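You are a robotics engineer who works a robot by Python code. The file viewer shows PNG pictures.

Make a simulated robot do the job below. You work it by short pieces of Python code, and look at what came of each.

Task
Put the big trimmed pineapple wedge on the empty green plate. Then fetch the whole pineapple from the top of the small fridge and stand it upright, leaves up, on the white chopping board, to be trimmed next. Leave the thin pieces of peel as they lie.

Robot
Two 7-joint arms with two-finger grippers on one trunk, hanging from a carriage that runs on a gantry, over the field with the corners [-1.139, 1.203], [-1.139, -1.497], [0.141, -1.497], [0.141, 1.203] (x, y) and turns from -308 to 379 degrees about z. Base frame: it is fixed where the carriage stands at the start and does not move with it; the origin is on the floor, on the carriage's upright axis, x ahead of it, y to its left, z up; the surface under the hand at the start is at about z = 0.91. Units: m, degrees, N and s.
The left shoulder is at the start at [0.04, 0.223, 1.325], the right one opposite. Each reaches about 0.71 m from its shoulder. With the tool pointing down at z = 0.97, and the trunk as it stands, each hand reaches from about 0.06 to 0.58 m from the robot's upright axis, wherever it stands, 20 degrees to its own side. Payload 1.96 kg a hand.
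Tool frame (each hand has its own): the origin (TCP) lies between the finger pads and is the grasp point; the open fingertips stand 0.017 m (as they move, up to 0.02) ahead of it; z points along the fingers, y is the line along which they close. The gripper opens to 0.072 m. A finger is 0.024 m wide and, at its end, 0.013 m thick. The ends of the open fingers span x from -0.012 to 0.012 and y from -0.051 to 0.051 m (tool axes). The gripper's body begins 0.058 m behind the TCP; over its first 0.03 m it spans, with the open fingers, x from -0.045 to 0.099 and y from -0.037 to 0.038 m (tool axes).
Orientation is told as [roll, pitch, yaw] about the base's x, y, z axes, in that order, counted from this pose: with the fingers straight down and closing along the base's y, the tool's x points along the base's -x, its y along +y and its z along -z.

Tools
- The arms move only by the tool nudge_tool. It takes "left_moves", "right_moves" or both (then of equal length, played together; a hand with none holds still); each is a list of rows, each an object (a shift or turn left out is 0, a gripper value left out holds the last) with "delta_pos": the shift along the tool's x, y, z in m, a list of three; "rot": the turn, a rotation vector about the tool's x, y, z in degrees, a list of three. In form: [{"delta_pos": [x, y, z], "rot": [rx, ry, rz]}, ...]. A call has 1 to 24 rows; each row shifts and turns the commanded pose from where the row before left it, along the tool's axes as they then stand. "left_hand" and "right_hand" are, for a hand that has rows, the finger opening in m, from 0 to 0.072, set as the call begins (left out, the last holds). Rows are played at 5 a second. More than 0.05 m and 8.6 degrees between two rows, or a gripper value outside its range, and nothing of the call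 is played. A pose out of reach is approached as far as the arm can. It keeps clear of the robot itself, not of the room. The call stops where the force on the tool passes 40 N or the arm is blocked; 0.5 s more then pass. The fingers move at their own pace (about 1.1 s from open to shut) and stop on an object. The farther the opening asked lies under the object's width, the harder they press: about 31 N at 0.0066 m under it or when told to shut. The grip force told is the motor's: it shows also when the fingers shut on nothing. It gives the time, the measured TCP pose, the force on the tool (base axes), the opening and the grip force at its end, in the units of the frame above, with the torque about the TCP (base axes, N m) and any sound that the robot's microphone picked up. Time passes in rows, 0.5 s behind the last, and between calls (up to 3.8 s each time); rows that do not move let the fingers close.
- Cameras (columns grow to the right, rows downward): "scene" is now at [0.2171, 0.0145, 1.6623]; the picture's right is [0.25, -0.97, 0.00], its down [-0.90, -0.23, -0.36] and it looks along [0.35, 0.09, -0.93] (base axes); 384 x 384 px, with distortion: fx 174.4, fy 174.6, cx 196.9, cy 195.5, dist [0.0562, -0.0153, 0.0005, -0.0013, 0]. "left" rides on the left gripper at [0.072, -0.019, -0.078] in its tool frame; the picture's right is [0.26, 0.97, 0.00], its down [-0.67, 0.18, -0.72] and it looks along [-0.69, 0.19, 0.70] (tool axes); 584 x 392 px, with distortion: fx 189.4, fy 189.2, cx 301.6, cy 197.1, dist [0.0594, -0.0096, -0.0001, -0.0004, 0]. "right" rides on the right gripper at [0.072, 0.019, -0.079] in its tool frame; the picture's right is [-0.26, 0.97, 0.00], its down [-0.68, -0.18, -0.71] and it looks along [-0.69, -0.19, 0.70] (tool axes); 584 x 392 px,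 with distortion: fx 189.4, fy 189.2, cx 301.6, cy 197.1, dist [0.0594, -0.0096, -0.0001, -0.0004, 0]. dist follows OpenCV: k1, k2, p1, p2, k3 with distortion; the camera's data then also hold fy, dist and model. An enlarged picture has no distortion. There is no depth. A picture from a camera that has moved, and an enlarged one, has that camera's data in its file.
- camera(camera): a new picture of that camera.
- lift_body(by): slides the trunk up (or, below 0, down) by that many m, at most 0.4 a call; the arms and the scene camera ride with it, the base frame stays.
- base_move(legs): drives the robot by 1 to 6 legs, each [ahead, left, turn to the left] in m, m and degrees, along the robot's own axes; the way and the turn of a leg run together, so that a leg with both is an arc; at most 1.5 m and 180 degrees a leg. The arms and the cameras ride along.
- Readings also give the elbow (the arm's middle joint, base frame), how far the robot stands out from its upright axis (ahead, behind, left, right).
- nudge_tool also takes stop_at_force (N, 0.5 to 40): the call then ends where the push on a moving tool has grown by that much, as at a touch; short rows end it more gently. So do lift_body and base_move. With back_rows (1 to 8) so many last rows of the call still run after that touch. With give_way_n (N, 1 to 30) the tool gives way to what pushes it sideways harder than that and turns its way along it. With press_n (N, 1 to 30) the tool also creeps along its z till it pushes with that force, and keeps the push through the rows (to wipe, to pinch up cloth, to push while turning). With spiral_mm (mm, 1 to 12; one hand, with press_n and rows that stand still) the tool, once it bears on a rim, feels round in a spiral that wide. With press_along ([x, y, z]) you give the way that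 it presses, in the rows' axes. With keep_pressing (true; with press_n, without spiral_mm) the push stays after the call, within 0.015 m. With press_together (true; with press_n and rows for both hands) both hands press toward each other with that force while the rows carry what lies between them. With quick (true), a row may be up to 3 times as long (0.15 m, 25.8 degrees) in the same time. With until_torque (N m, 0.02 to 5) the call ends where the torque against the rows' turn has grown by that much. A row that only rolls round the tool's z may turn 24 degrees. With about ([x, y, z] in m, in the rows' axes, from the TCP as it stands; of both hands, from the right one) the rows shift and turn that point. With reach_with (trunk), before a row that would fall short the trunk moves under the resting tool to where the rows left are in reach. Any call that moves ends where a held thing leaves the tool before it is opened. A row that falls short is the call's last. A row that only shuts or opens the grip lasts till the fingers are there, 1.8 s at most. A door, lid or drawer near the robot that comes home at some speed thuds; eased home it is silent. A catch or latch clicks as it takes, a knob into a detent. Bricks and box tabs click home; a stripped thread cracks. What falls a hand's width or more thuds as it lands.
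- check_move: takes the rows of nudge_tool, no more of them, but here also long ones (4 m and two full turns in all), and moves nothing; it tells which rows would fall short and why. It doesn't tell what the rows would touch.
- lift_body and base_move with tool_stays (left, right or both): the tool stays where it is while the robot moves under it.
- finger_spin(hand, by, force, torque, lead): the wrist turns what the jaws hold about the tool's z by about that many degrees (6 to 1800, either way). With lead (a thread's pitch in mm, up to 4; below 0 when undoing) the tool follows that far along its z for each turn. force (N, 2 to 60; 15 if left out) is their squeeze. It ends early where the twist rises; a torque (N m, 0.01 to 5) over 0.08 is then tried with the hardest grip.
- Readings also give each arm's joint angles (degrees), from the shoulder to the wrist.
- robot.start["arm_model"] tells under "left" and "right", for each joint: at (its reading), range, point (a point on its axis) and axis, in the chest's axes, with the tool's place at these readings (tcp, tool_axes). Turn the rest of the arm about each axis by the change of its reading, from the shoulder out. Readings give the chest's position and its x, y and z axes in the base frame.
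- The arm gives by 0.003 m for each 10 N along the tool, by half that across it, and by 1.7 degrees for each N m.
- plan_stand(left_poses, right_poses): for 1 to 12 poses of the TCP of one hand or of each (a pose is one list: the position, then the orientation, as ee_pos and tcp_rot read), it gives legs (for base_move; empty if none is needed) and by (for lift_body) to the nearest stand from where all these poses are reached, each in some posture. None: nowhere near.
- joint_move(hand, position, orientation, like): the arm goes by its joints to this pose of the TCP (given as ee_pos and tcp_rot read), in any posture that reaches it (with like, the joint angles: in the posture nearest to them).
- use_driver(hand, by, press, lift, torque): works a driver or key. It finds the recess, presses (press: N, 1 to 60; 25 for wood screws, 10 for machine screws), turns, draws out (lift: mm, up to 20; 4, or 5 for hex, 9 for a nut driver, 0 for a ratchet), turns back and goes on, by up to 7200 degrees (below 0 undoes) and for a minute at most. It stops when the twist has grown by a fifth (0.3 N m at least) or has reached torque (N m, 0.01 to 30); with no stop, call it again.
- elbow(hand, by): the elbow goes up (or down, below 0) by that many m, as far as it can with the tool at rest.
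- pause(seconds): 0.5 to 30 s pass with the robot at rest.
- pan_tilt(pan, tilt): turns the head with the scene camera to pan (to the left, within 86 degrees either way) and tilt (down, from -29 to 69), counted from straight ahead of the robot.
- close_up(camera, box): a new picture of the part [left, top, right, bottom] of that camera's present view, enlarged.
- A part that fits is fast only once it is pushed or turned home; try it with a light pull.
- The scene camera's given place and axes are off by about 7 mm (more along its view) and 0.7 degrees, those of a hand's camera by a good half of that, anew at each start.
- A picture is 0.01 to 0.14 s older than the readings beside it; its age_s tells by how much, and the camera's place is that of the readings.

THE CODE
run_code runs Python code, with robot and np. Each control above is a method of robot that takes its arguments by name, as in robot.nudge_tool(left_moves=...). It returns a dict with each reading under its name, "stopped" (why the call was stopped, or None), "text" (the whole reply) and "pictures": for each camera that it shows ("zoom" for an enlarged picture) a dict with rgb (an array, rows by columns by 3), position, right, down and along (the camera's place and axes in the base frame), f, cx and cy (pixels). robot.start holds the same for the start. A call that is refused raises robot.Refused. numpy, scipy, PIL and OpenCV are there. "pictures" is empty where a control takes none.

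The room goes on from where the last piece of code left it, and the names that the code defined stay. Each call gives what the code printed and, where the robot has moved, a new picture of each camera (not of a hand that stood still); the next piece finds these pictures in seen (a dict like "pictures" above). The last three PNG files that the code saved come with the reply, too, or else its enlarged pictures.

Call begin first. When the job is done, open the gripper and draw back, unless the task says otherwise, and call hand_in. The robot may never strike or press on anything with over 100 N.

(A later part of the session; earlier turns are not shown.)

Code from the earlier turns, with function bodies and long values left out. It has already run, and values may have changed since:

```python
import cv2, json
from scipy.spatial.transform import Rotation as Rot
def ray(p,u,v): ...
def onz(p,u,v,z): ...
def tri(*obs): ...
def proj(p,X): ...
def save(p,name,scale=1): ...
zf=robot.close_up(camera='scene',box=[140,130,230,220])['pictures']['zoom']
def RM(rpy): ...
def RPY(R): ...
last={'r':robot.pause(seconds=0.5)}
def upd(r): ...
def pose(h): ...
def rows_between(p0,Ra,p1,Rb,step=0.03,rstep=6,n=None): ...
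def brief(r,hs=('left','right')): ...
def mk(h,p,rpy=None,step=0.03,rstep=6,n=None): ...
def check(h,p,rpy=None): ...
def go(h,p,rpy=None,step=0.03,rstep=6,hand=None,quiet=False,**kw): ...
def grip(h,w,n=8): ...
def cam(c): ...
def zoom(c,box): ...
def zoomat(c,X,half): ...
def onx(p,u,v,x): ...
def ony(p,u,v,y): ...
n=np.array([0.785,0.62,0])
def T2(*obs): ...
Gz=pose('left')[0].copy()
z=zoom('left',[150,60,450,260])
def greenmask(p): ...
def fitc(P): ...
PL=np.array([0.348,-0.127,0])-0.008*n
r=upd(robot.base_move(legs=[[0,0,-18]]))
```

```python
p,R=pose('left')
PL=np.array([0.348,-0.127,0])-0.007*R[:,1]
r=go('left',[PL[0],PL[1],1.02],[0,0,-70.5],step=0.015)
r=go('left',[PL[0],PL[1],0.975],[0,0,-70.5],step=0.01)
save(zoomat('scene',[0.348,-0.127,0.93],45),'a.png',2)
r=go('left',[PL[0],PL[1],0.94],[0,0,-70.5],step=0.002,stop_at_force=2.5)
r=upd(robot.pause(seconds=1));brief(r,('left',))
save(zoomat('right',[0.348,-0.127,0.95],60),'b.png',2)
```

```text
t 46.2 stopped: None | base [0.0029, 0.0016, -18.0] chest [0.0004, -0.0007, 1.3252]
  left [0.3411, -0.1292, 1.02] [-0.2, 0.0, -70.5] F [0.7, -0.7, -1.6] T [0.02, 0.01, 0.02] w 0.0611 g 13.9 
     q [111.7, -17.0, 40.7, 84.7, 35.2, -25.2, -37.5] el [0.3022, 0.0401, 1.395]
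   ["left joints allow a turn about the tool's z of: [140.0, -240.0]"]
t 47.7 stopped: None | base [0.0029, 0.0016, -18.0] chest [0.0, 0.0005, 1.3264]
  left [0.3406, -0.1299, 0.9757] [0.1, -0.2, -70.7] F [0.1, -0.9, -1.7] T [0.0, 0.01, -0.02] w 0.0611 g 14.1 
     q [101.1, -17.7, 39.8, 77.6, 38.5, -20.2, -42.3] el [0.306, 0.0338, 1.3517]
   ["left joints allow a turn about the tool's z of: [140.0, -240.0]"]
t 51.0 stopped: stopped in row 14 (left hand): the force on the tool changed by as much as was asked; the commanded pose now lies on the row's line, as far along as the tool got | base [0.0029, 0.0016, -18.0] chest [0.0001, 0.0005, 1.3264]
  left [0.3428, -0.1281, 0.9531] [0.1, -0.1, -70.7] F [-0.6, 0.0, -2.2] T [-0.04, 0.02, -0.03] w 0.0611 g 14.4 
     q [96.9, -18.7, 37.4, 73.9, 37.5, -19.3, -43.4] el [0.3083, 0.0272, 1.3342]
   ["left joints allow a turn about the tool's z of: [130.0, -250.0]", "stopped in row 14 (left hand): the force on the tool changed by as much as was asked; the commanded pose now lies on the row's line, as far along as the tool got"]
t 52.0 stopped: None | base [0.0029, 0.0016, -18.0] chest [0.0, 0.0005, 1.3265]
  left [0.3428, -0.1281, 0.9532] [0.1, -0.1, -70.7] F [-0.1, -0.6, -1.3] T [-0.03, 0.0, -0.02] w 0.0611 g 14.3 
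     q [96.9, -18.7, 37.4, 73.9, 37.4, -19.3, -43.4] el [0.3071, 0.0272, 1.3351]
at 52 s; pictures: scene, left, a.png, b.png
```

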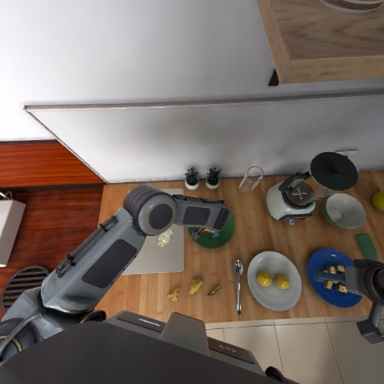

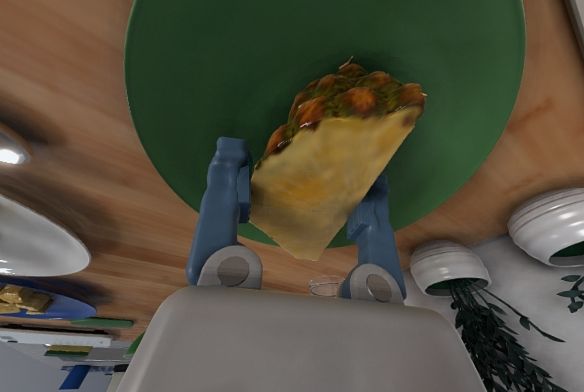

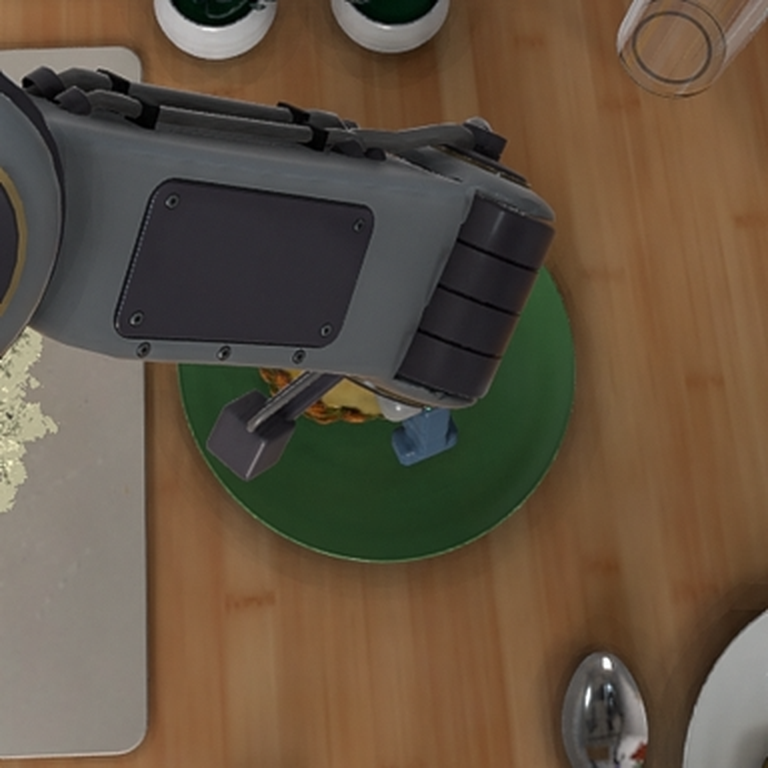

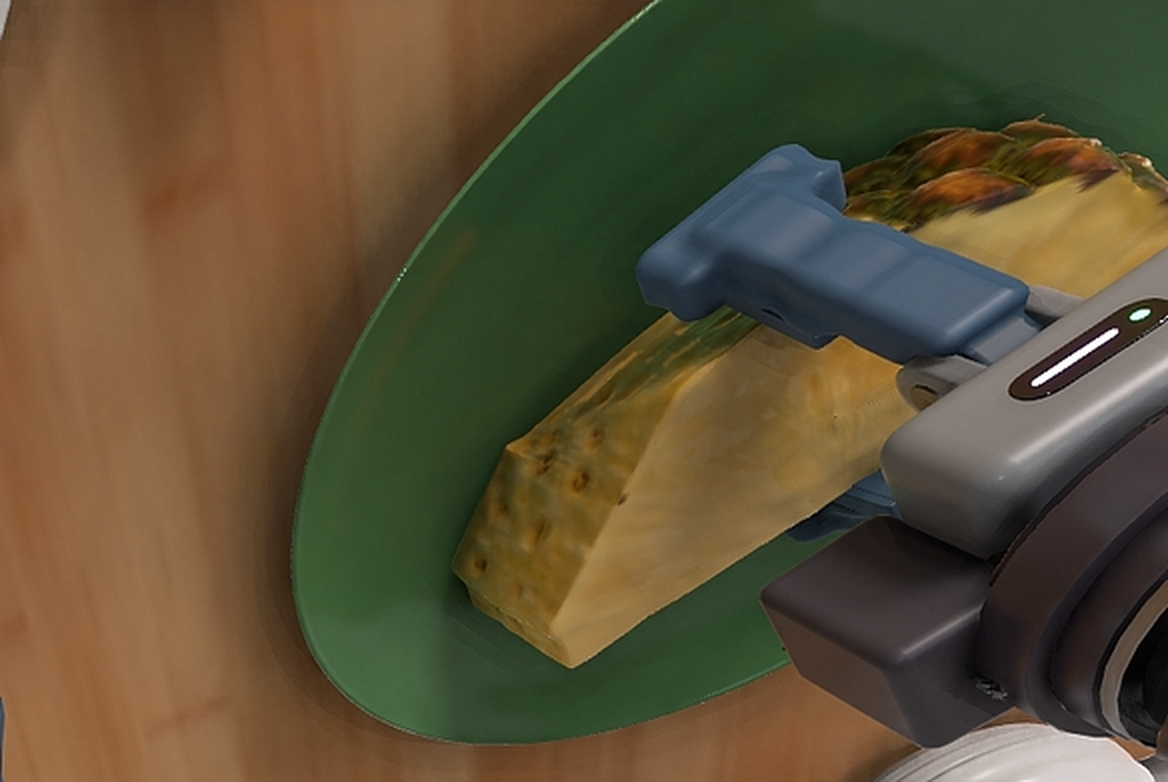

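```python
def rel(h,dv,n=1,still=0,**kw):
    p,R=pose(h); dv=R.T@np.array(dv,float)/n
    rows=[{'delta_pos':[float(x) for x in dv],'rot':[0,0,0]}]*n+[{'delta_pos':[0,0,0],'rot':[0,0,0]}]*still
    return upd(robot.nudge_tool(**{h+'_moves':rows},**kw))
for i in range(8):
    r=rel('left',[0,0,-0.001],1,4)
    print(r['left_ee_pos'],r['left_contact_force'],r['left_ft_torque'],r['stopped'])
    if r['left_contact_force'][2]>0.3: break
```

```text
[0.3437, -0.1289, 0.9519] [0.7, -0.7, 0.3] [-0.02, 0.03, -0.03] None
[0.3438, -0.1289, 0.9519] [-0.2, 0.9, 6.4] [0.0, 0.07, 0.0] None
at 54 s; pictures: scene
```

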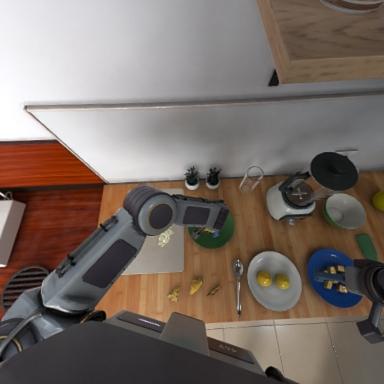

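```python
r=rel('left',[0,0,0.0006],1,2)
r=grip('left',0.072,6)
save(zoom('left',[150,40,450,270]),'a.png',2)
r=rel('left',[0,0,0.04],8,0,stop_at_force=4);brief(r,('left',))
r=rel('left',[0,0,0.08],5,0);brief(r,('left',))
save(zoomat('right',[0.348,-0.127,0.95],70),'b.png',2)
```

```text
t 57.0 stopped: None | base [0.0029, 0.0016, -18.0] chest [0.0001, 0.0005, 1.3265]
  left [0.3435, -0.1288, 0.952] [0.2, -0.1, -70.6] F [0.2, -0.2, 0.3] T [-0.01, 0.02, -0.04] w 0.0716 g 0.2 
     q [96.9, -18.7, 37.3, 73.8, 37.3, -19.4, -43.5] el [0.3053, 0.0283, 1.3368]
   ["left joints allow a turn about the tool's z of: [130.0, -250.0]"]
t 59.1 stopped: None | base [0.0029, 0.0016, -18.0] chest [-0.0013, 0.0, 1.3279]
  left [0.3421, -0.1289, 0.9896] [0.2, -0.2, -70.6] F [0.2, 0.1, -1.3] T [-0.04, 0.0, 0.01] w 0.0716 g 0.0 
     q [102.9, -15.6, 43.4, 79.7, 41.9, -20.0, -43.6] el [0.3115, 0.0391, 1.3592]
   ["left joints allow a turn about the tool's z of: [140.0, -240.0]"]
t 60.7 stopped: None | base [0.0029, 0.0016, -18.0] chest [0.0002, -0.0004, 1.3276]
  left [0.3432, -0.1275, 1.0705] [0.2, -0.2, -70.6] F [-0.4, -0.3, 0.5] T [0.01, 0.02, 0.02] w 0.0716 g 0.0 
     q [115.1, -11.2, 51.1, 87.1, 47.0, -26.3, -42.5] el [0.3081, 0.0585, 1.4172]
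   ["left joints allow a turn about the tool's z of: [140.0, -230.0]"]
at 61 s; pictures: scene, left, a.png, b.png
```

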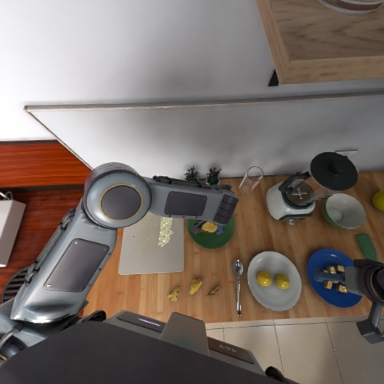

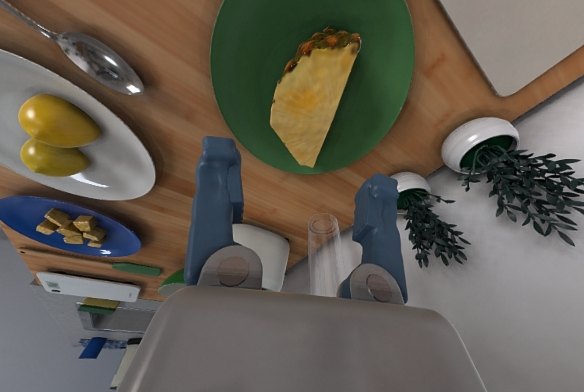

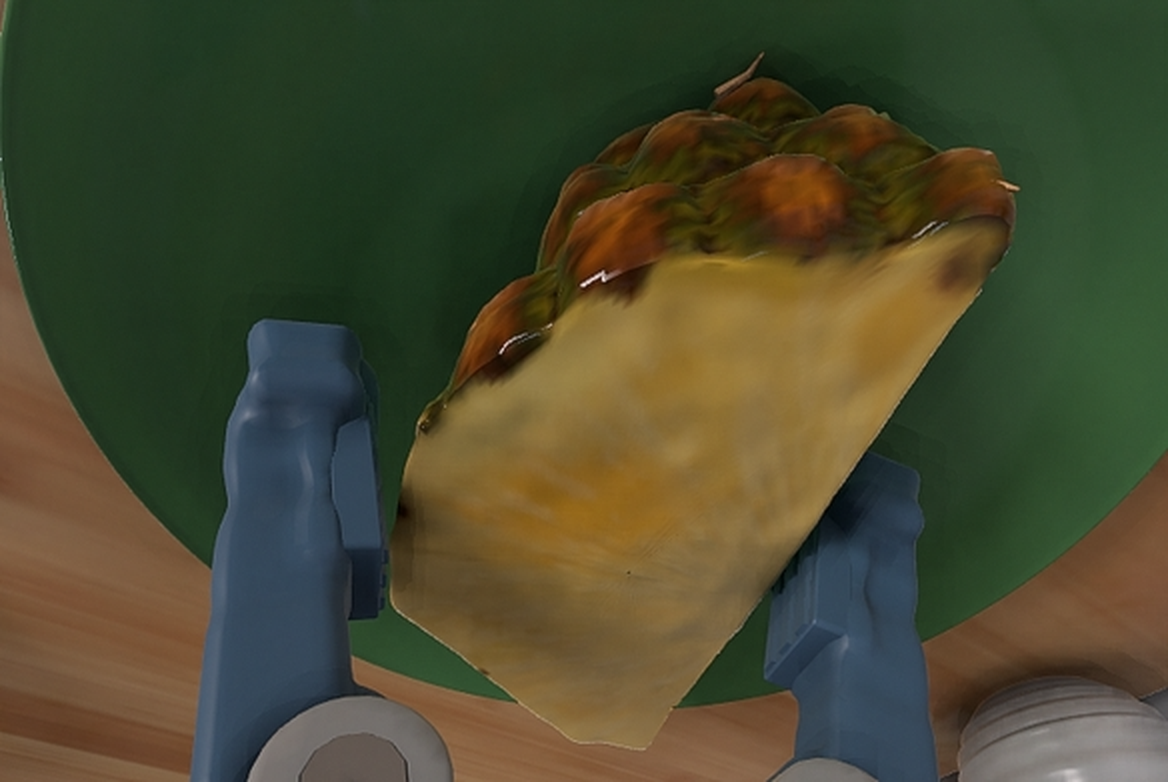

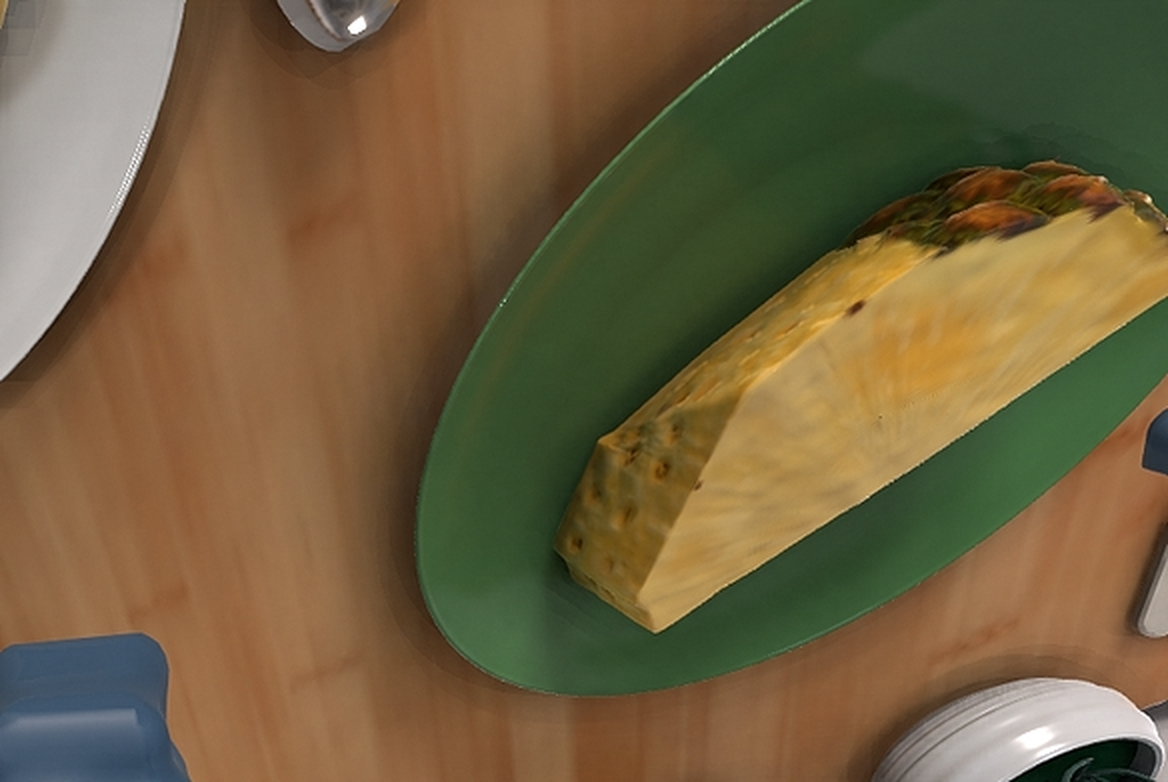

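```python
def basepose():
    r=last['r'];x,y,h=r['robot x, y, heading'];return np.array([x,y,0]),h
def r2w(p):
    o,h=basepose();return o+Rot.from_euler('z',h,degrees=True).apply(p)
r=go('left',[0.343,-0.10,1.15],None,quiet=True)
r=go('left',r2w([0.36,0.2,1.24]),[0,0,-18])
r=upd(robot.base_move(legs=[[0,0,18]]));brief(r)
r=go('right',r2w([0.33,-0.2,1.2]),[0,0,0])
zb=zoom('scene',[120,160,280,320]);save(zb,'a.png',2)
```

```text
t 64.4 stopped: None | base [0.0029, 0.0016, -18.0] chest [-0.0006, -0.0005, 1.3276]
  left [0.4066, 0.0809, 1.2398] [-0.1, -0.1, -17.9] F [-0.1, 0.5, -0.4] T [-0.03, 0.0, 0.0] w 0.0716 g 0.1 
     q [144.4, 32.0, 50.3, 110.5, 68.7, -39.1, -19.9] el [0.2855, 0.2649, 1.5004]
   ["left joints allow a turn about the tool's z of: [160.0, -190.0]"]
t 65.9 stopped: None | base [0.0007, 0.0014, 0.1] chest [-0.0006, -0.0006, 1.3276]
  left [0.3604, 0.2024, 1.2397] [-0.2, -0.2, 0.3] F [0.7, -0.1, -0.6] T [0.03, 0.0, 0.01] w 0.0716 g 0.0 
     q [144.4, 32.0, 50.3, 110.5, 68.7, -39.1, -19.9] el [0.1886, 0.343, 1.5044]
  right [0.2642, -0.3321, 1.1995] [0.1, 0.0, 0.2] F [-0.1, 0.5, 0.7] T [-0.03, 0.0, 0.0] w 0.0722 g 0.1 
     q [169.7, 65.0, 26.9, 133.0, 83.1, -28.0, -37.1] el [0.0872, -0.4515, 1.4424]
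t 67.5 stopped: None | base [0.0007, 0.0015, 0.1] chest [-0.0006, -0.0005, 1.3276]
  right [0.3301, -0.1989, 1.2019] [0.0, 0.0, 0.1] F [-0.9, 0.0, -0.6] T [0.01, 0.0, 0.0] w 0.0722 g 0.0 
     q [145.6, 34.2, 45.9, 122.8, 60.1, -32.8, -10.4] el [0.1835, -0.3518, 1.5047]
   ["right joints allow a turn about the tool's z of: [180.0, -170.0]"]
at 67 s; pictures: scene, right, left, a.png
```

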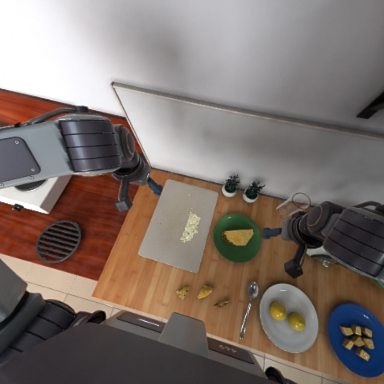

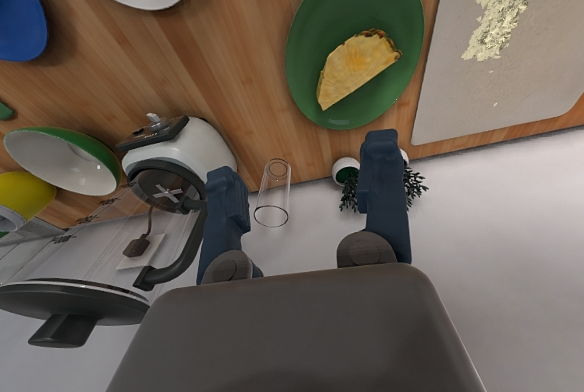

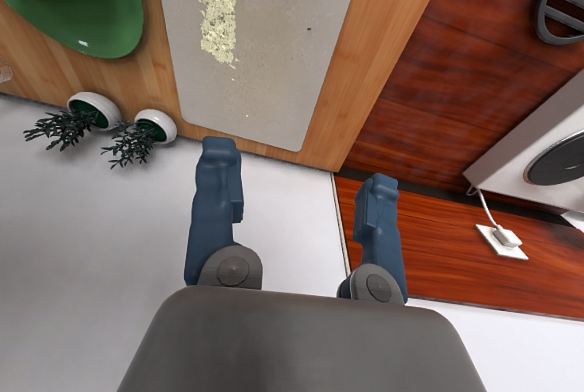

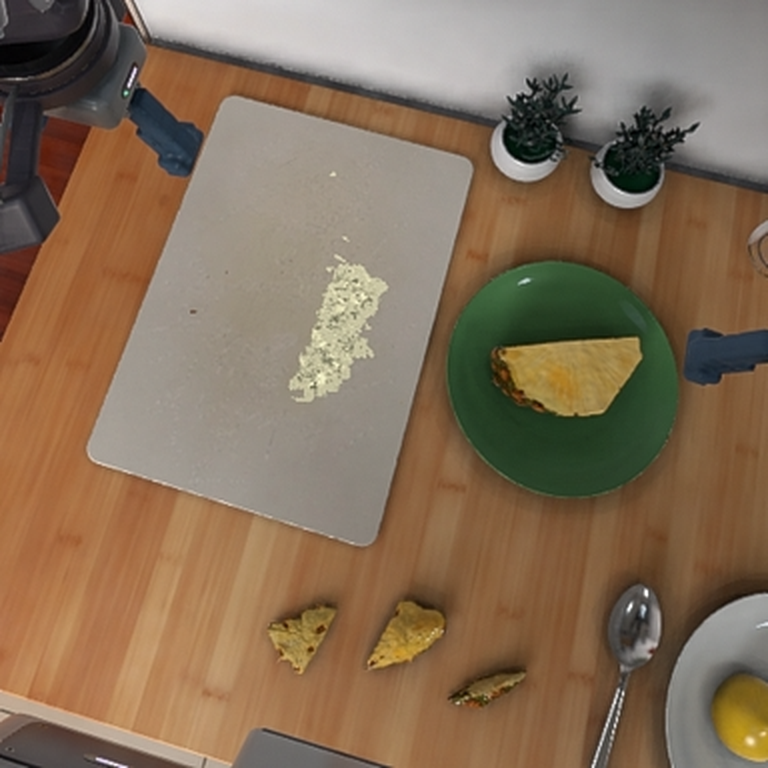

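```python
r=upd(robot.base_move(legs=[[-0.08,0.35,0]]));brief(r)
r=upd(robot.lift_body(by=0.1));brief(r)
r=upd(robot.pan_tilt(pan=70,tilt=40))
sA=cam('scene');save(sA,'a.png',2.5)
```

```text
t 70.0 stopped: None | base [-0.0807, 0.3514, 0.1] chest [-0.0811, 0.3485, 1.3271]
  left [0.279, 0.5514, 1.2382] [0.0, -0.2, 0.4] F [0.2, -1.5, 0.9] T [-0.01, 0.0, 0.0] w 0.0716 g 0.1 
     q [144.4, 32.0, 50.3, 110.5, 68.7, -39.1, -19.9] el [0.1082, 0.6888, 1.5078]
  right [0.2484, 0.1492, 1.2018] [0.1, -0.1, 0.3] F [-0.2, 0.8, 1.6] T [0.0, 0.01, 0.01] w 0.0722 g 0.0 
     q [145.7, 34.4, 45.9, 122.9, 60.1, -32.8, -10.4] el [0.1066, -0.0071, 1.5022]
t 71.9 stopped: None | base [-0.0806, 0.346, 0.4] chest [-0.0819, 0.3484, 1.4271]
  left [0.2788, 0.5522, 1.339] [0.0, -0.2, 0.4] F [-1.2, 0.3, 0.2] T [0.01, 0.0, 0.01] w 0.0716 g 0.0 
     q [144.3, 32.0, 50.3, 110.6, 68.6, -39.0, -19.9] el [0.1075, 0.6902, 1.6049]
  right [0.2484, 0.1503, 1.3003] [0.1, 0.0, 0.3] F [-1.3, -0.7, 0.5] T [0.0, -0.03, 0.01] w 0.0722 g 0.0 
     q [145.7, 34.4, 45.9, 123.0, 60.1, -32.7, -10.4] el [0.1026, -0.0016, 1.6038]
at 74 s; pictures: scene, right, left, a.png
```

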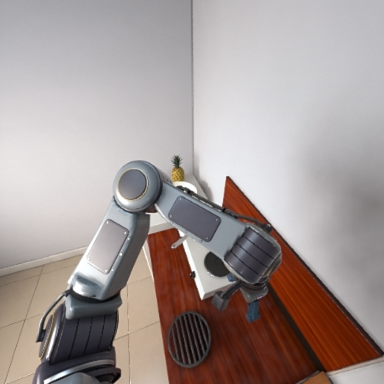

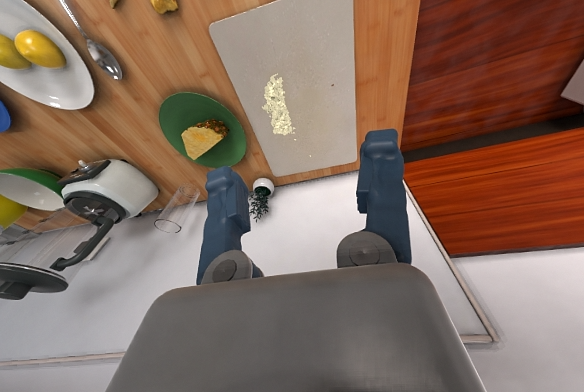

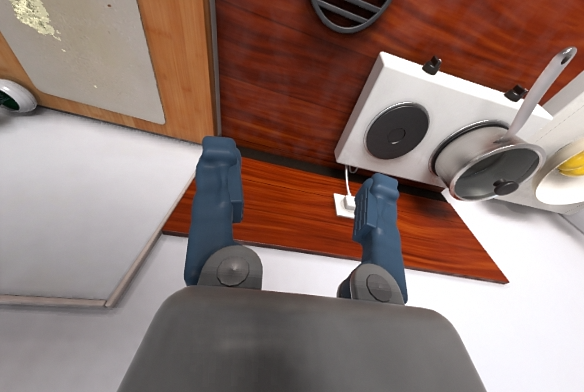

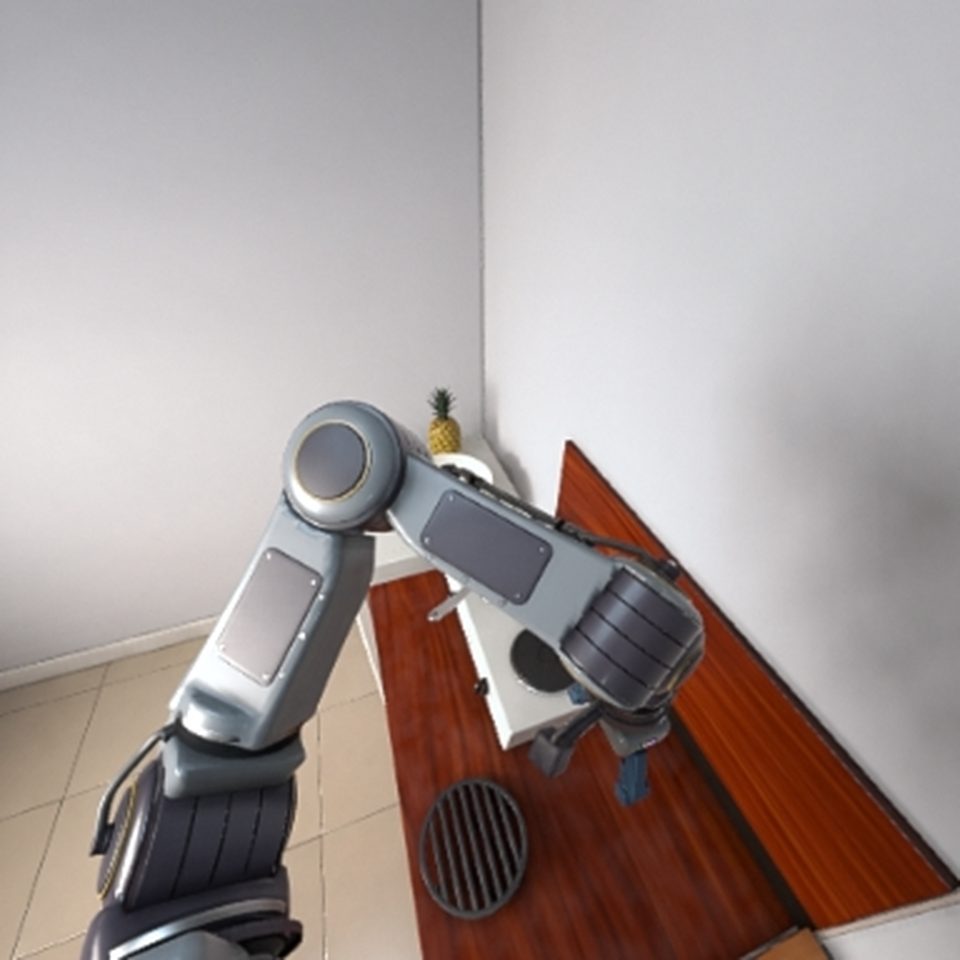

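```python
print('neck',tri((zf,426/2,232/2),(sA,443/2.5,418/2.5)))
print('corner of room',onx(sA,482/2.5,300/2.5,0.6))
r=upd(robot.base_move(legs=[[0,0.6,0],[0,0,55]]));brief(r)
r=upd(robot.pan_tilt(pan=0,tilt=45))
sB=cam('scene');save(sB,'a.png',2.5)
```

```text
neck (array([0.3983, 1.7519, 1.0075]), [0.00029271366597727506, 0.00029271366597744794])
corner of room [0.6    1.902  1.3379]
t 79.3 stopped: None | base [-0.0851, 0.9553, 55.3] chest [-0.0854, 0.9557, 1.4279]
  left [-0.0453, 1.3674, 1.3394] [-0.1, 0.0, 55.5] F [0.1, -0.2, -0.6] T [0.01, 0.04, 0.01] w 0.0716 g 0.0 
     q [144.4, 32.1, 50.3, 110.6, 68.7, -39.0, -19.9] el [-0.2577, 1.3092, 1.6073]
  right [0.2666, 1.1133, 1.302] [-0.1, 0.0, 55.3] F [-0.7, 0.4, 0.3] T [-0.01, 0.01, 0.0] w 0.0722 g 0.0 
     q [145.7, 34.3, 45.9, 122.9, 60.1, -32.8, -10.4] el [0.3088, 0.9061, 1.6024]
at 81 s; pictures: scene, right, left, a.png
```

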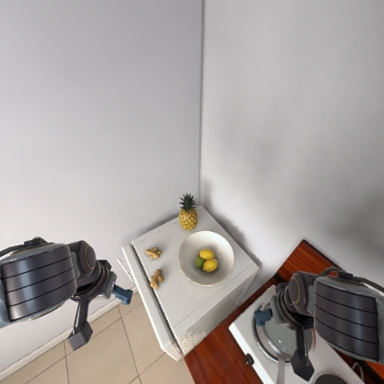

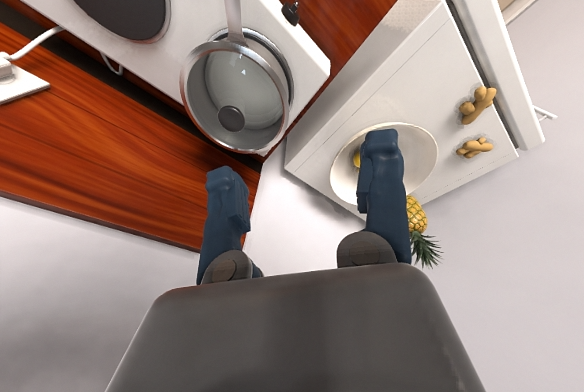

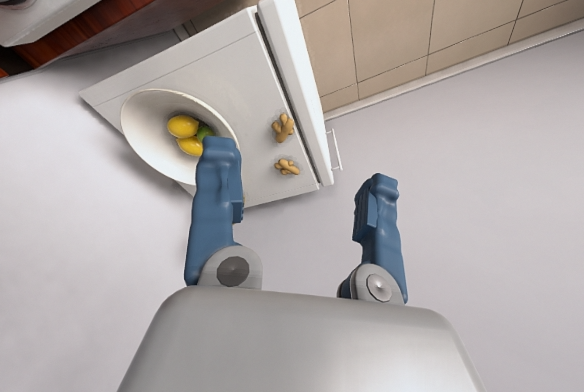

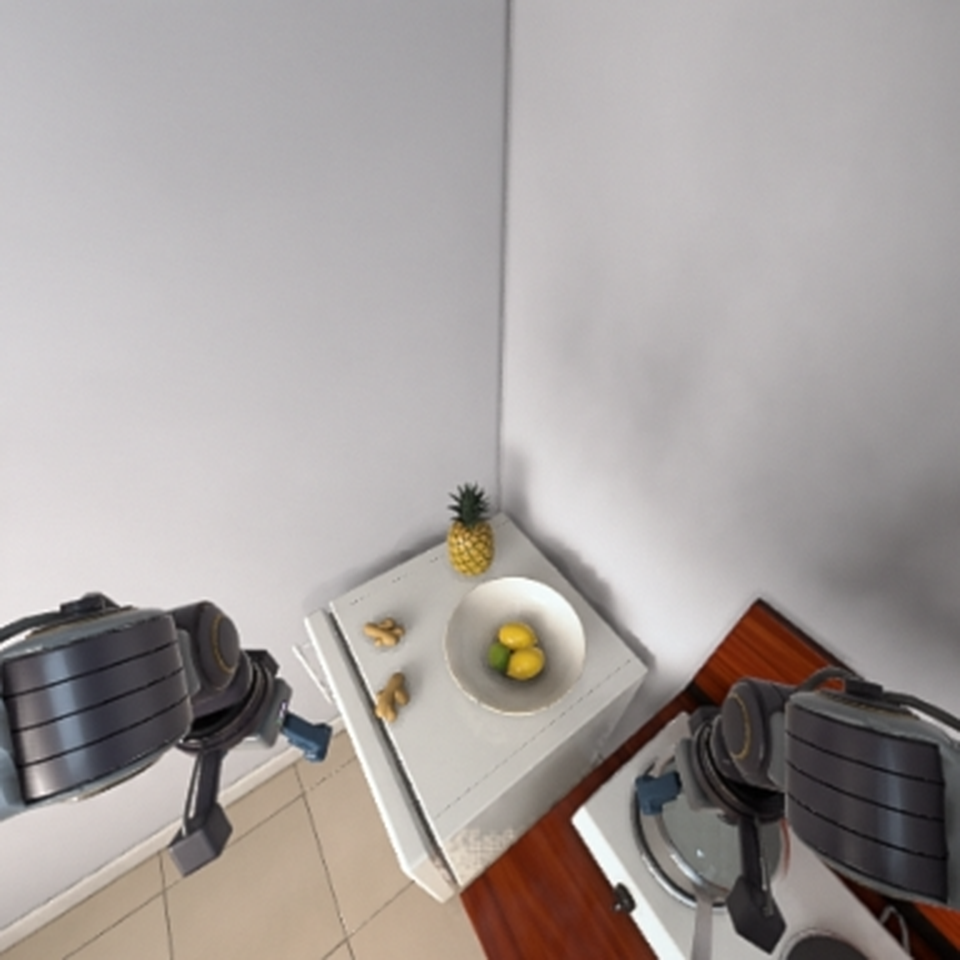

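```python
zB=zoom('scene',[156,182,220,246]);save(zB,'a.png',2.5)
rB=cam('right');lB=cam('left')
zrB=zoom('right',[350,180,480,280]);save(zrB,'b.png',2)
print('fridge corner near-wall',tri((sB,650/2.5,668/2.5),(rB,285,167),(lB,79,93)))
print('fridge far-front',tri((sB,330/2.5,603/2.5),(rB,519,156),(lB,319,188)))
print('fridge near-front',tri((sB,441/2.5,845/2.5),(lB,247,8)))
print('lemon',tri((sB,526/2.5,663/2.5),(lB,182,126)))
```

```text
fridge corner near-wall (array([0.5674, 1.2872, 0.8304]), [0.011722244258957848, 0.006044597770045564, 0.007684223487899541])
fridge far-front (array([0.0455, 1.8469, 0.8296]), [0.010152505191559556, 0.005326217118651627, 0.007978896906727736])
fridge near-front (array([0.0433, 1.2865, 0.8788]), [0.009740607662870372, 0.009740607662870125])
lemon (array([0.3357, 1.4321, 0.8899]), [0.00902842340398581, 0.009028423403986033])
at 81 s; pictures: a.png, b.png
```

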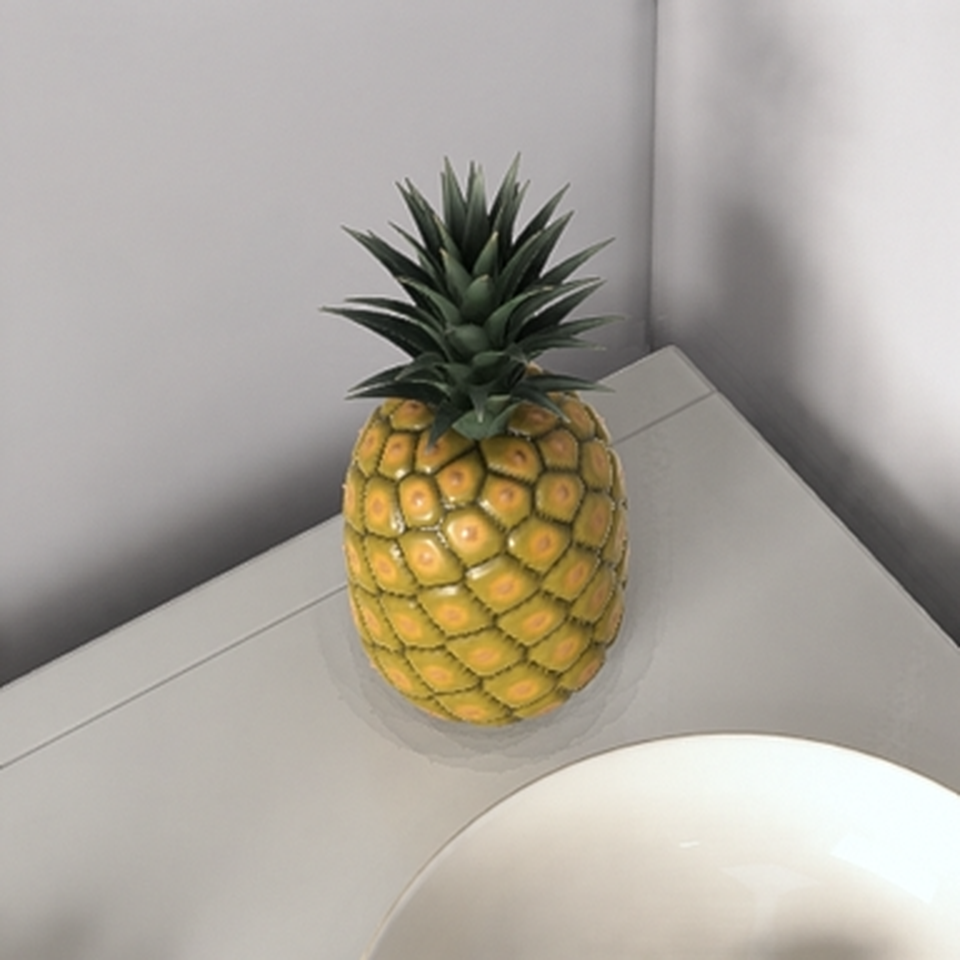

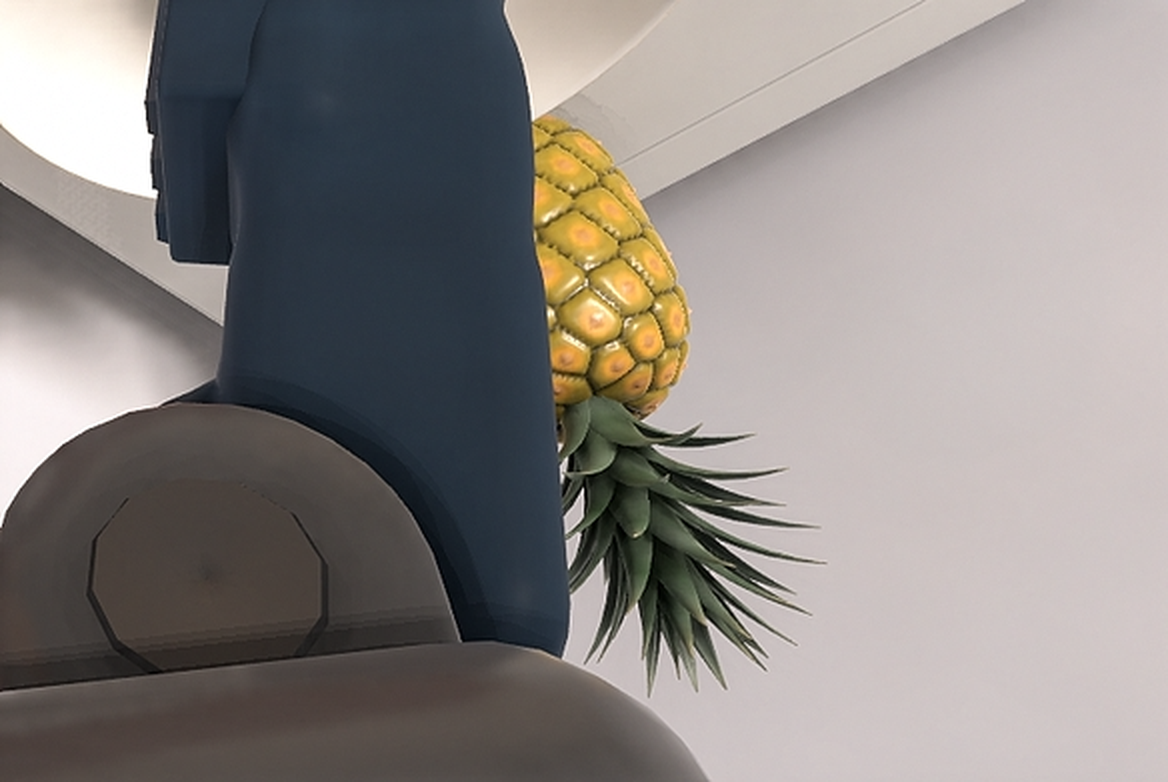

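```python
print('neck',tri((zf,426/2,232/2),(sA,443/2.5,418/2.5),(zB,481/2.5,405/2.5),(zrB,598/2,415/2)))
print('top',tri((zf,428/2,135/2),(zB,478/2.5,175/2.5),(zrB,690/2,690/2)))
print(robot.check_move(left_moves=[{'rot':[0,0,150]}])['text'])
print(robot.check_move(left_moves=[{'rot':[0,0,-150]}])['text'])
p,R=pose('left')
r=go('left',p,[0,0,55+140],rstep=8)
save(cam('left'),'a.png',2)
```

```text
neck (array([0.3965, 1.7433, 1.0071]), [0.003668515678531965, 0.004988915090616064, 0.0027906777961130068, 0.010500418421639663])
top (array([0.4073, 1.7519, 1.121 ]), [0.005087008928754828, 0.0020790113055634486, 0.005584866017750036])
every row is in reach
every row is in reach
t 85.3 stopped: None | base [-0.0851, 0.9553, 55.3] chest [-0.0853, 0.9557, 1.4275]
  left [-0.0451, 1.3675, 1.3394] [-0.2, 0.0, -165.0] F [0.1, -0.8, -0.3] T [0.0, 0.0, 0.01] w 0.0716 g 0.0 
     q [143.5, 32.3, 51.7, 110.2, 70.3, -38.6, 119.2] el [-0.2586, 1.3119, 1.6023]
   ["left joints allow a turn about the tool's z of: [310.0, -50.0]"]
at 85 s; pictures: scene, left, a.png
```

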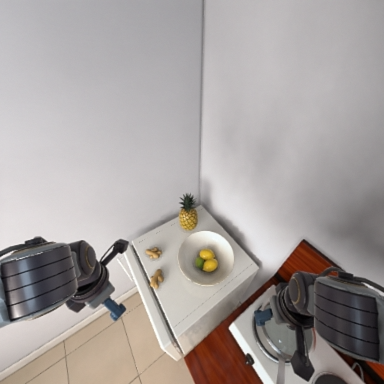

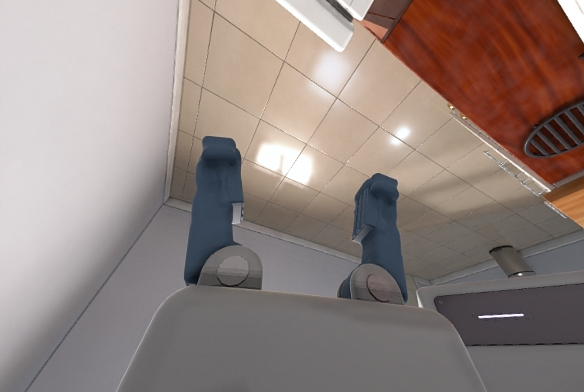

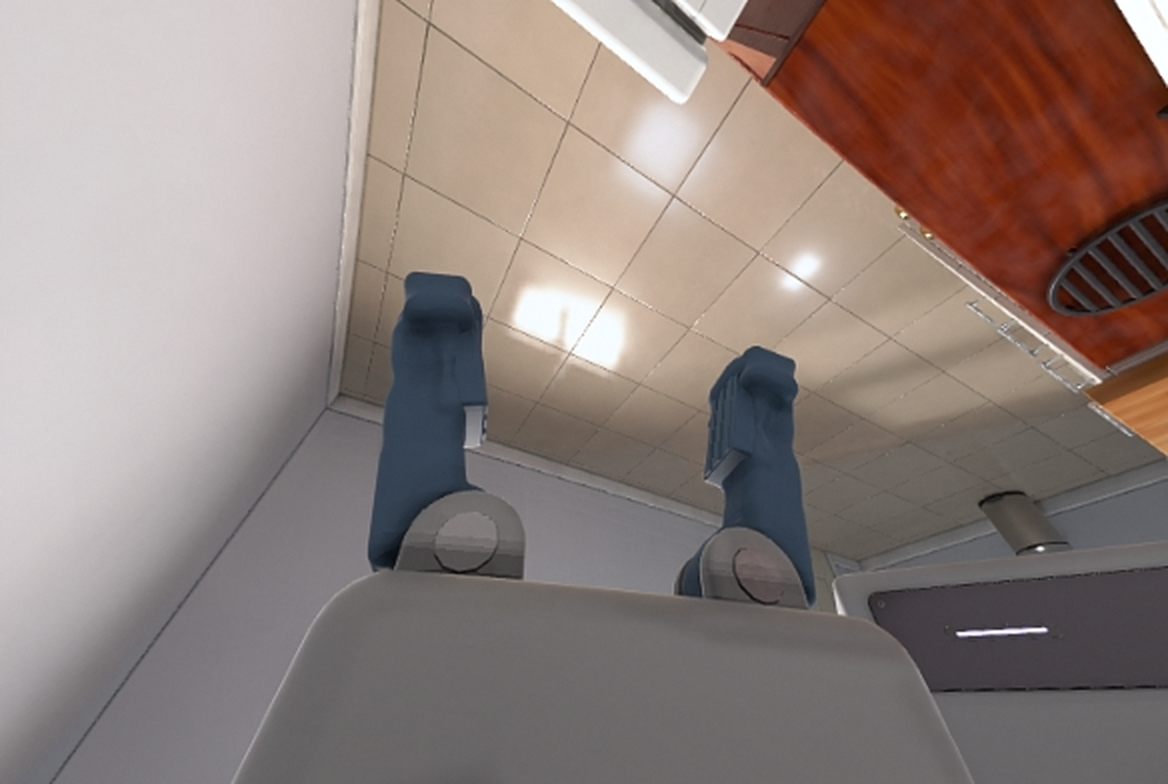

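```python
from scipy.optimize import least_squares
AM=robot.start['arm_model']
def fk(h,q):
    m=AM[h];R=np.eye(3);t=np.zeros(3);pts=[]
    for i in range(7):
        a=np.array(m['axis'][i]);a=a/np.linalg.norm(a);c=np.array(m['point'][i])
        pts.append(R@c+t)
        Ri=Rot.from_rotvec(a*np.radians(q[i]-m['at'][i])).as_matrix()
        t=t+R@(c-Ri@c);R=R@Ri
    return R@np.array(m['tcp'])+t,R@np.array(m['tool_axes']).T,np.array(pts)
def ik(h,p,R,q0,w=0.0):
    rg=np.array(AM[h]['range'])
    def f(q):
        pp,RR,_=fk(h,q)
        return np.r_[(pp-p)*100,Rot.from_matrix(RR@R.T).as_rotvec()*20,w*(q-q0)]
    s=least_squares(f,np.clip(q0,rg[:,0]+1,rg[:,1]-1),bounds=(rg[:,0],rg[:,1]))
    return s.x,np.linalg.norm(s.fun[:6])
def Rlev(phi,tilt=0,up=True):
    z=np.array([np.cos(np.radians(phi))*np.cos(np.radians(tilt)),np.sin(np.radians(phi))*np.cos(np.radians(tilt)),-np.sin(np.radians(tilt))])
    y=np.array([np.sin(np.radians(phi)),-np.cos(np.radians(phi)),0])*(1 if up else -1)
    return np.c_[np.cross(y,z),y,z]
def tochest(p,R,base,hd,cz):
    Rz=Rot.from_euler('z',hd,degrees=True).as_matrix()
    return Rz.T@(np.array(p)-np.array([base[0],base[1],cz])),Rz.T@R
rng=np.random.default_rng(0)
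print(fk('left',last['r']['left_joint angles'])[0], tochest(*pose('left'),(-0.0853,0.9557),55.3,1.4275)[0])
for h,pc,phi in [('left',[0.58,0.1,-0.2],0),('left',[0.58,0.1,-0.2],-20),('right',[0.58,-0.1,-0.2],0),('left',[0.58,0.15,-0.1],0)]:
    print(h,pc,phi)
    rg=np.array(AM[h]['range']);sols=[]
    for k in range(25):
        q,e=ik(h,np.array(pc),Rlev(phi),rng.uniform(rg[:,0],rg[:,1]))
        if e<0.05: sols.append(q)
    for q in sorted(sols,key=lambda q:q[2])[::2]:
        print('  ',np.round(q),'el',np.round(fk(h,q)[2][3],2),'margin',round(min((q-rg[:,0]).min(),(rg[:,1]-q).min())))
```

```text
[ 0.361   0.2023 -0.0873] [ 0.3614  0.2014 -0.0881]
left [0.58, 0.1, -0.2] 0
   [ 102.  -18.   15.   78.   48.   62. -147.] el [0.29 0.13 0.02] margin 5
   [ 102.   -9.   23.   80.   37.   68. -166.] el [0.3  0.17 0.03] margin 6
   [ 102.   -7.   25.   81.   34.   69. -170.] el [0.3  0.18 0.03] margin 2
   [ 102.   -7.   25.   81.   34.   69. -171.] el [0.3  0.18 0.03] margin 1
   [ 99.   4.  31.  83.   3.  73. 152.] el [0.3  0.23 0.02] margin 20
   [ 89.  14.  39.  81. -33.  70. 109.] el [ 0.3   0.27 -0.02] margin 37
   [ 60.  21.  80.  76. -53.  47.  57.] el [ 0.26  0.29 -0.13] margin 31
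   [ 58.  21.  83.  76. -53.  45.  54.] el [ 0.25  0.29 -0.14] margin 31
   [ 45.  18. 105.  77. -50.  35.  38.] el [ 0.23  0.28 -0.18] margin 34
   [ 24.   2. 145.  81. -33.  17.   7.] el [ 0.17  0.21 -0.23] margin 2
left [0.58, 0.1, -0.2] -20
   [ 105.  -23.  -13.   85.   -3.   71. -164.] el [0.28 0.13 0.04] margin 0
   [ 81.  27.  49.  80. -46.  36.  89.] el [ 0.28  0.32 -0.06] margin 38
   [ 71.  31.  68.  81. -41.  29.  77.] el [ 0.26  0.34 -0.09] margin 43
   [ 68.  32.  71.  81. -40.  28.  75.] el [ 0.26  0.34 -0.09] margin 44
   [ 66.  32.  76.  81. -39.  26.  72.] el [ 0.25  0.34 -0.1 ] margin 45
   [ 52.  32.  97.  83. -31.  20.  59.] el [ 0.23  0.34 -0.14] margin 50
   [ 33.  24. 132.  84. -15.  14.  37.] el [ 0.19  0.31 -0.2 ] margin 15
right [0.58, -0.1, -0.2] 0
   [ 101.  -22.   10.   77.   50.   59. -140.] el [ 0.28 -0.12  0.02] margin 1
   [ 86.  16.  43.  80. -40.  67.  99.] el [ 0.29 -0.27 -0.04] margin 39
   [ 74.  20.  58.  77. -50.  59.  77.] el [ 0.28 -0.29 -0.08] margin 34
   [ 73.  20.  60.  77. -51.  58.  75.] el [ 0.28 -0.29 -0.09] margin 33
   [ 68.  21.  67.  77. -53.  54.  67.] el [ 0.27 -0.29 -0.1 ] margin 31
   [ 50.  20.  95.  77. -52.  39.  45.] el [ 0.24 -0.29 -0.16] margin 32
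   [ 45.  18. 104.  77. -50.  35.  38.] el [ 0.23 -0.28 -0.18] margin 34
   [ 31.  10. 129.  79. -41.  23.  20.] el [ 0.19 -0.25 -0.21] margin 18
left [0.58, 0.15, -0.1] 0
   [ 125.  -18.    7.   97.   37.   57. -143.] el [0.26 0.14 0.12] margin 5
   [ 125.  -10.   13.   98.   33.   61. -155.] el [0.26 0.17 0.12] margin 13
   [ 124.   -1.   19.   98.   27.   64. -172.] el [0.27 0.21 0.12] margin 0
   [113.  24.  36.  99. -11.  67. 127.] el [0.27 0.31 0.07] margin 45
   [ 86.  37.  67.  98. -35.  59.  78.] el [ 0.26  0.36 -0.02] margin 46
   [ 44.  28. 124.  98. -35.  44.  31.] el [ 0.22  0.33 -0.16] margin 23
   [ 38.  23. 133.  98. -33.  41.  23.] el [ 0.21  0.31 -0.18] margin 14
at 85 s; pictures: none, as the robot has not moved
```

```python
p,R=pose('left')
r=go('left',p,[0,0,55],rstep=8,quiet=True)
r=upd(robot.base_move(legs=[[0,0,20]]));brief(r)
o,hd=basepose();cz=r['chest position'][2]
pc=np.array([0.52,-0.12,-0.17])
q,e=ik('right',pc,Rlev(0),np.array([100,20,43,95,-25,67,110.]),w=0.001);print(q,e,fk('right',q)[2][3])
pw=r2w([pc[0],pc[1],cz+pc[2]]);print(pw,RPY(Rlev(hd)))
```

```text
t 91.0 stopped: None | base [-0.0896, 0.9549, 75.4] chest [-0.0857, 0.9557, 1.4283]
  left [-0.1881, 1.3562, 1.339] [-0.3, -0.1, 74.8] F [0.5, -0.6, 0.1] T [-0.02, 0.01, -0.02] w 0.0716 g 0.0 
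     q [153.4, 25.1, 35.4, 112.9, 51.3, -43.6, -15.0] el [-0.3455, 1.2019, 1.6359]
  right [0.1936, 1.224, 1.3008] [0.0, 0.0, 75.2] F [-0.6, -0.1, 0.2] T [0.02, -0.02, 0.06] w 0.0722 g 0.1 
     q [145.6, 34.4, 45.8, 123.0, 60.0, -32.6, -10.4] el [0.3038, 1.045, 1.6051]
[106.5087  11.0261  22.9393 104.5305 -33.8921  84.02   121.1453] 0.0003407272960266307 [ 0.2945 -0.2619  0.0488]
solution.py:74: UserWarning: Gimbal lock detected. Setting third angle to zero since it is not possible to uniquely determine all angles.
[0.1576 1.4279 1.2583] [104.6  90.    0. ]
at 91 s; pictures: scene, right, left
```

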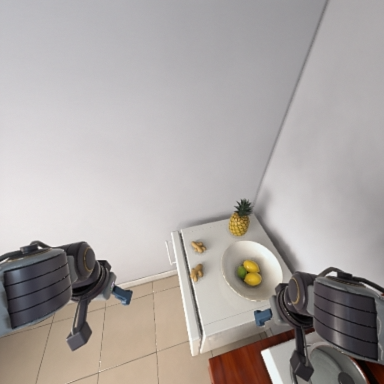

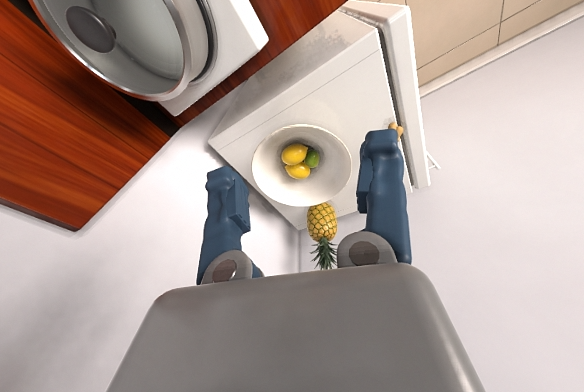

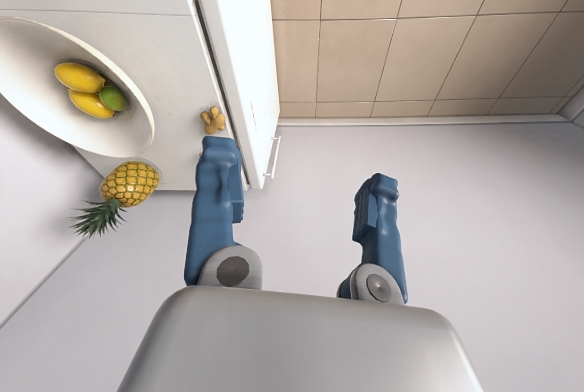

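```python
r=upd(robot.joint_move(hand='right',position=[float(x) for x in pw],orientation=[float(x) for x in RPY(Rlev(hd,10))],like=[float(x) for x in q]));brief(r)
print(pose('right')[1],Rlev(hd,10))
```

```text
t 93.4 stopped: None | base [-0.0896, 0.9549, 75.4] chest [-0.0857, 0.9557, 1.4284]
  left [-0.1883, 1.3562, 1.3389] [-0.3, 0.0, 74.8] F [-0.4, 0.3, -0.8] T [-0.04, 0.01, -0.01] w 0.0716 g 0.1 
     q [153.4, 25.1, 35.4, 112.9, 51.3, -43.6, -15.0] el [-0.3455, 1.2019, 1.6359]
  right [0.1561, 1.4287, 1.259] [0.8, 79.9, -103.9] F [0.2, -0.5, -0.7] T [0.02, 0.0, -0.01] w 0.0722 g 0.1 
     q [96.9, 28.8, 48.8, 108.6, -19.3, 74.8, 106.5] el [0.3062, 1.1403, 1.4405]
[[ 0.0421  0.9673  0.25  ]
 [ 0.1702 -0.2535  0.9522]
 [ 0.9845  0.0024 -0.1753]] [[ 0.0438  0.9677  0.2482]
 [ 0.168  -0.2521  0.953 ]
 [ 0.9848  0.     -0.1736]]
at 93 s; pictures: scene, right
```

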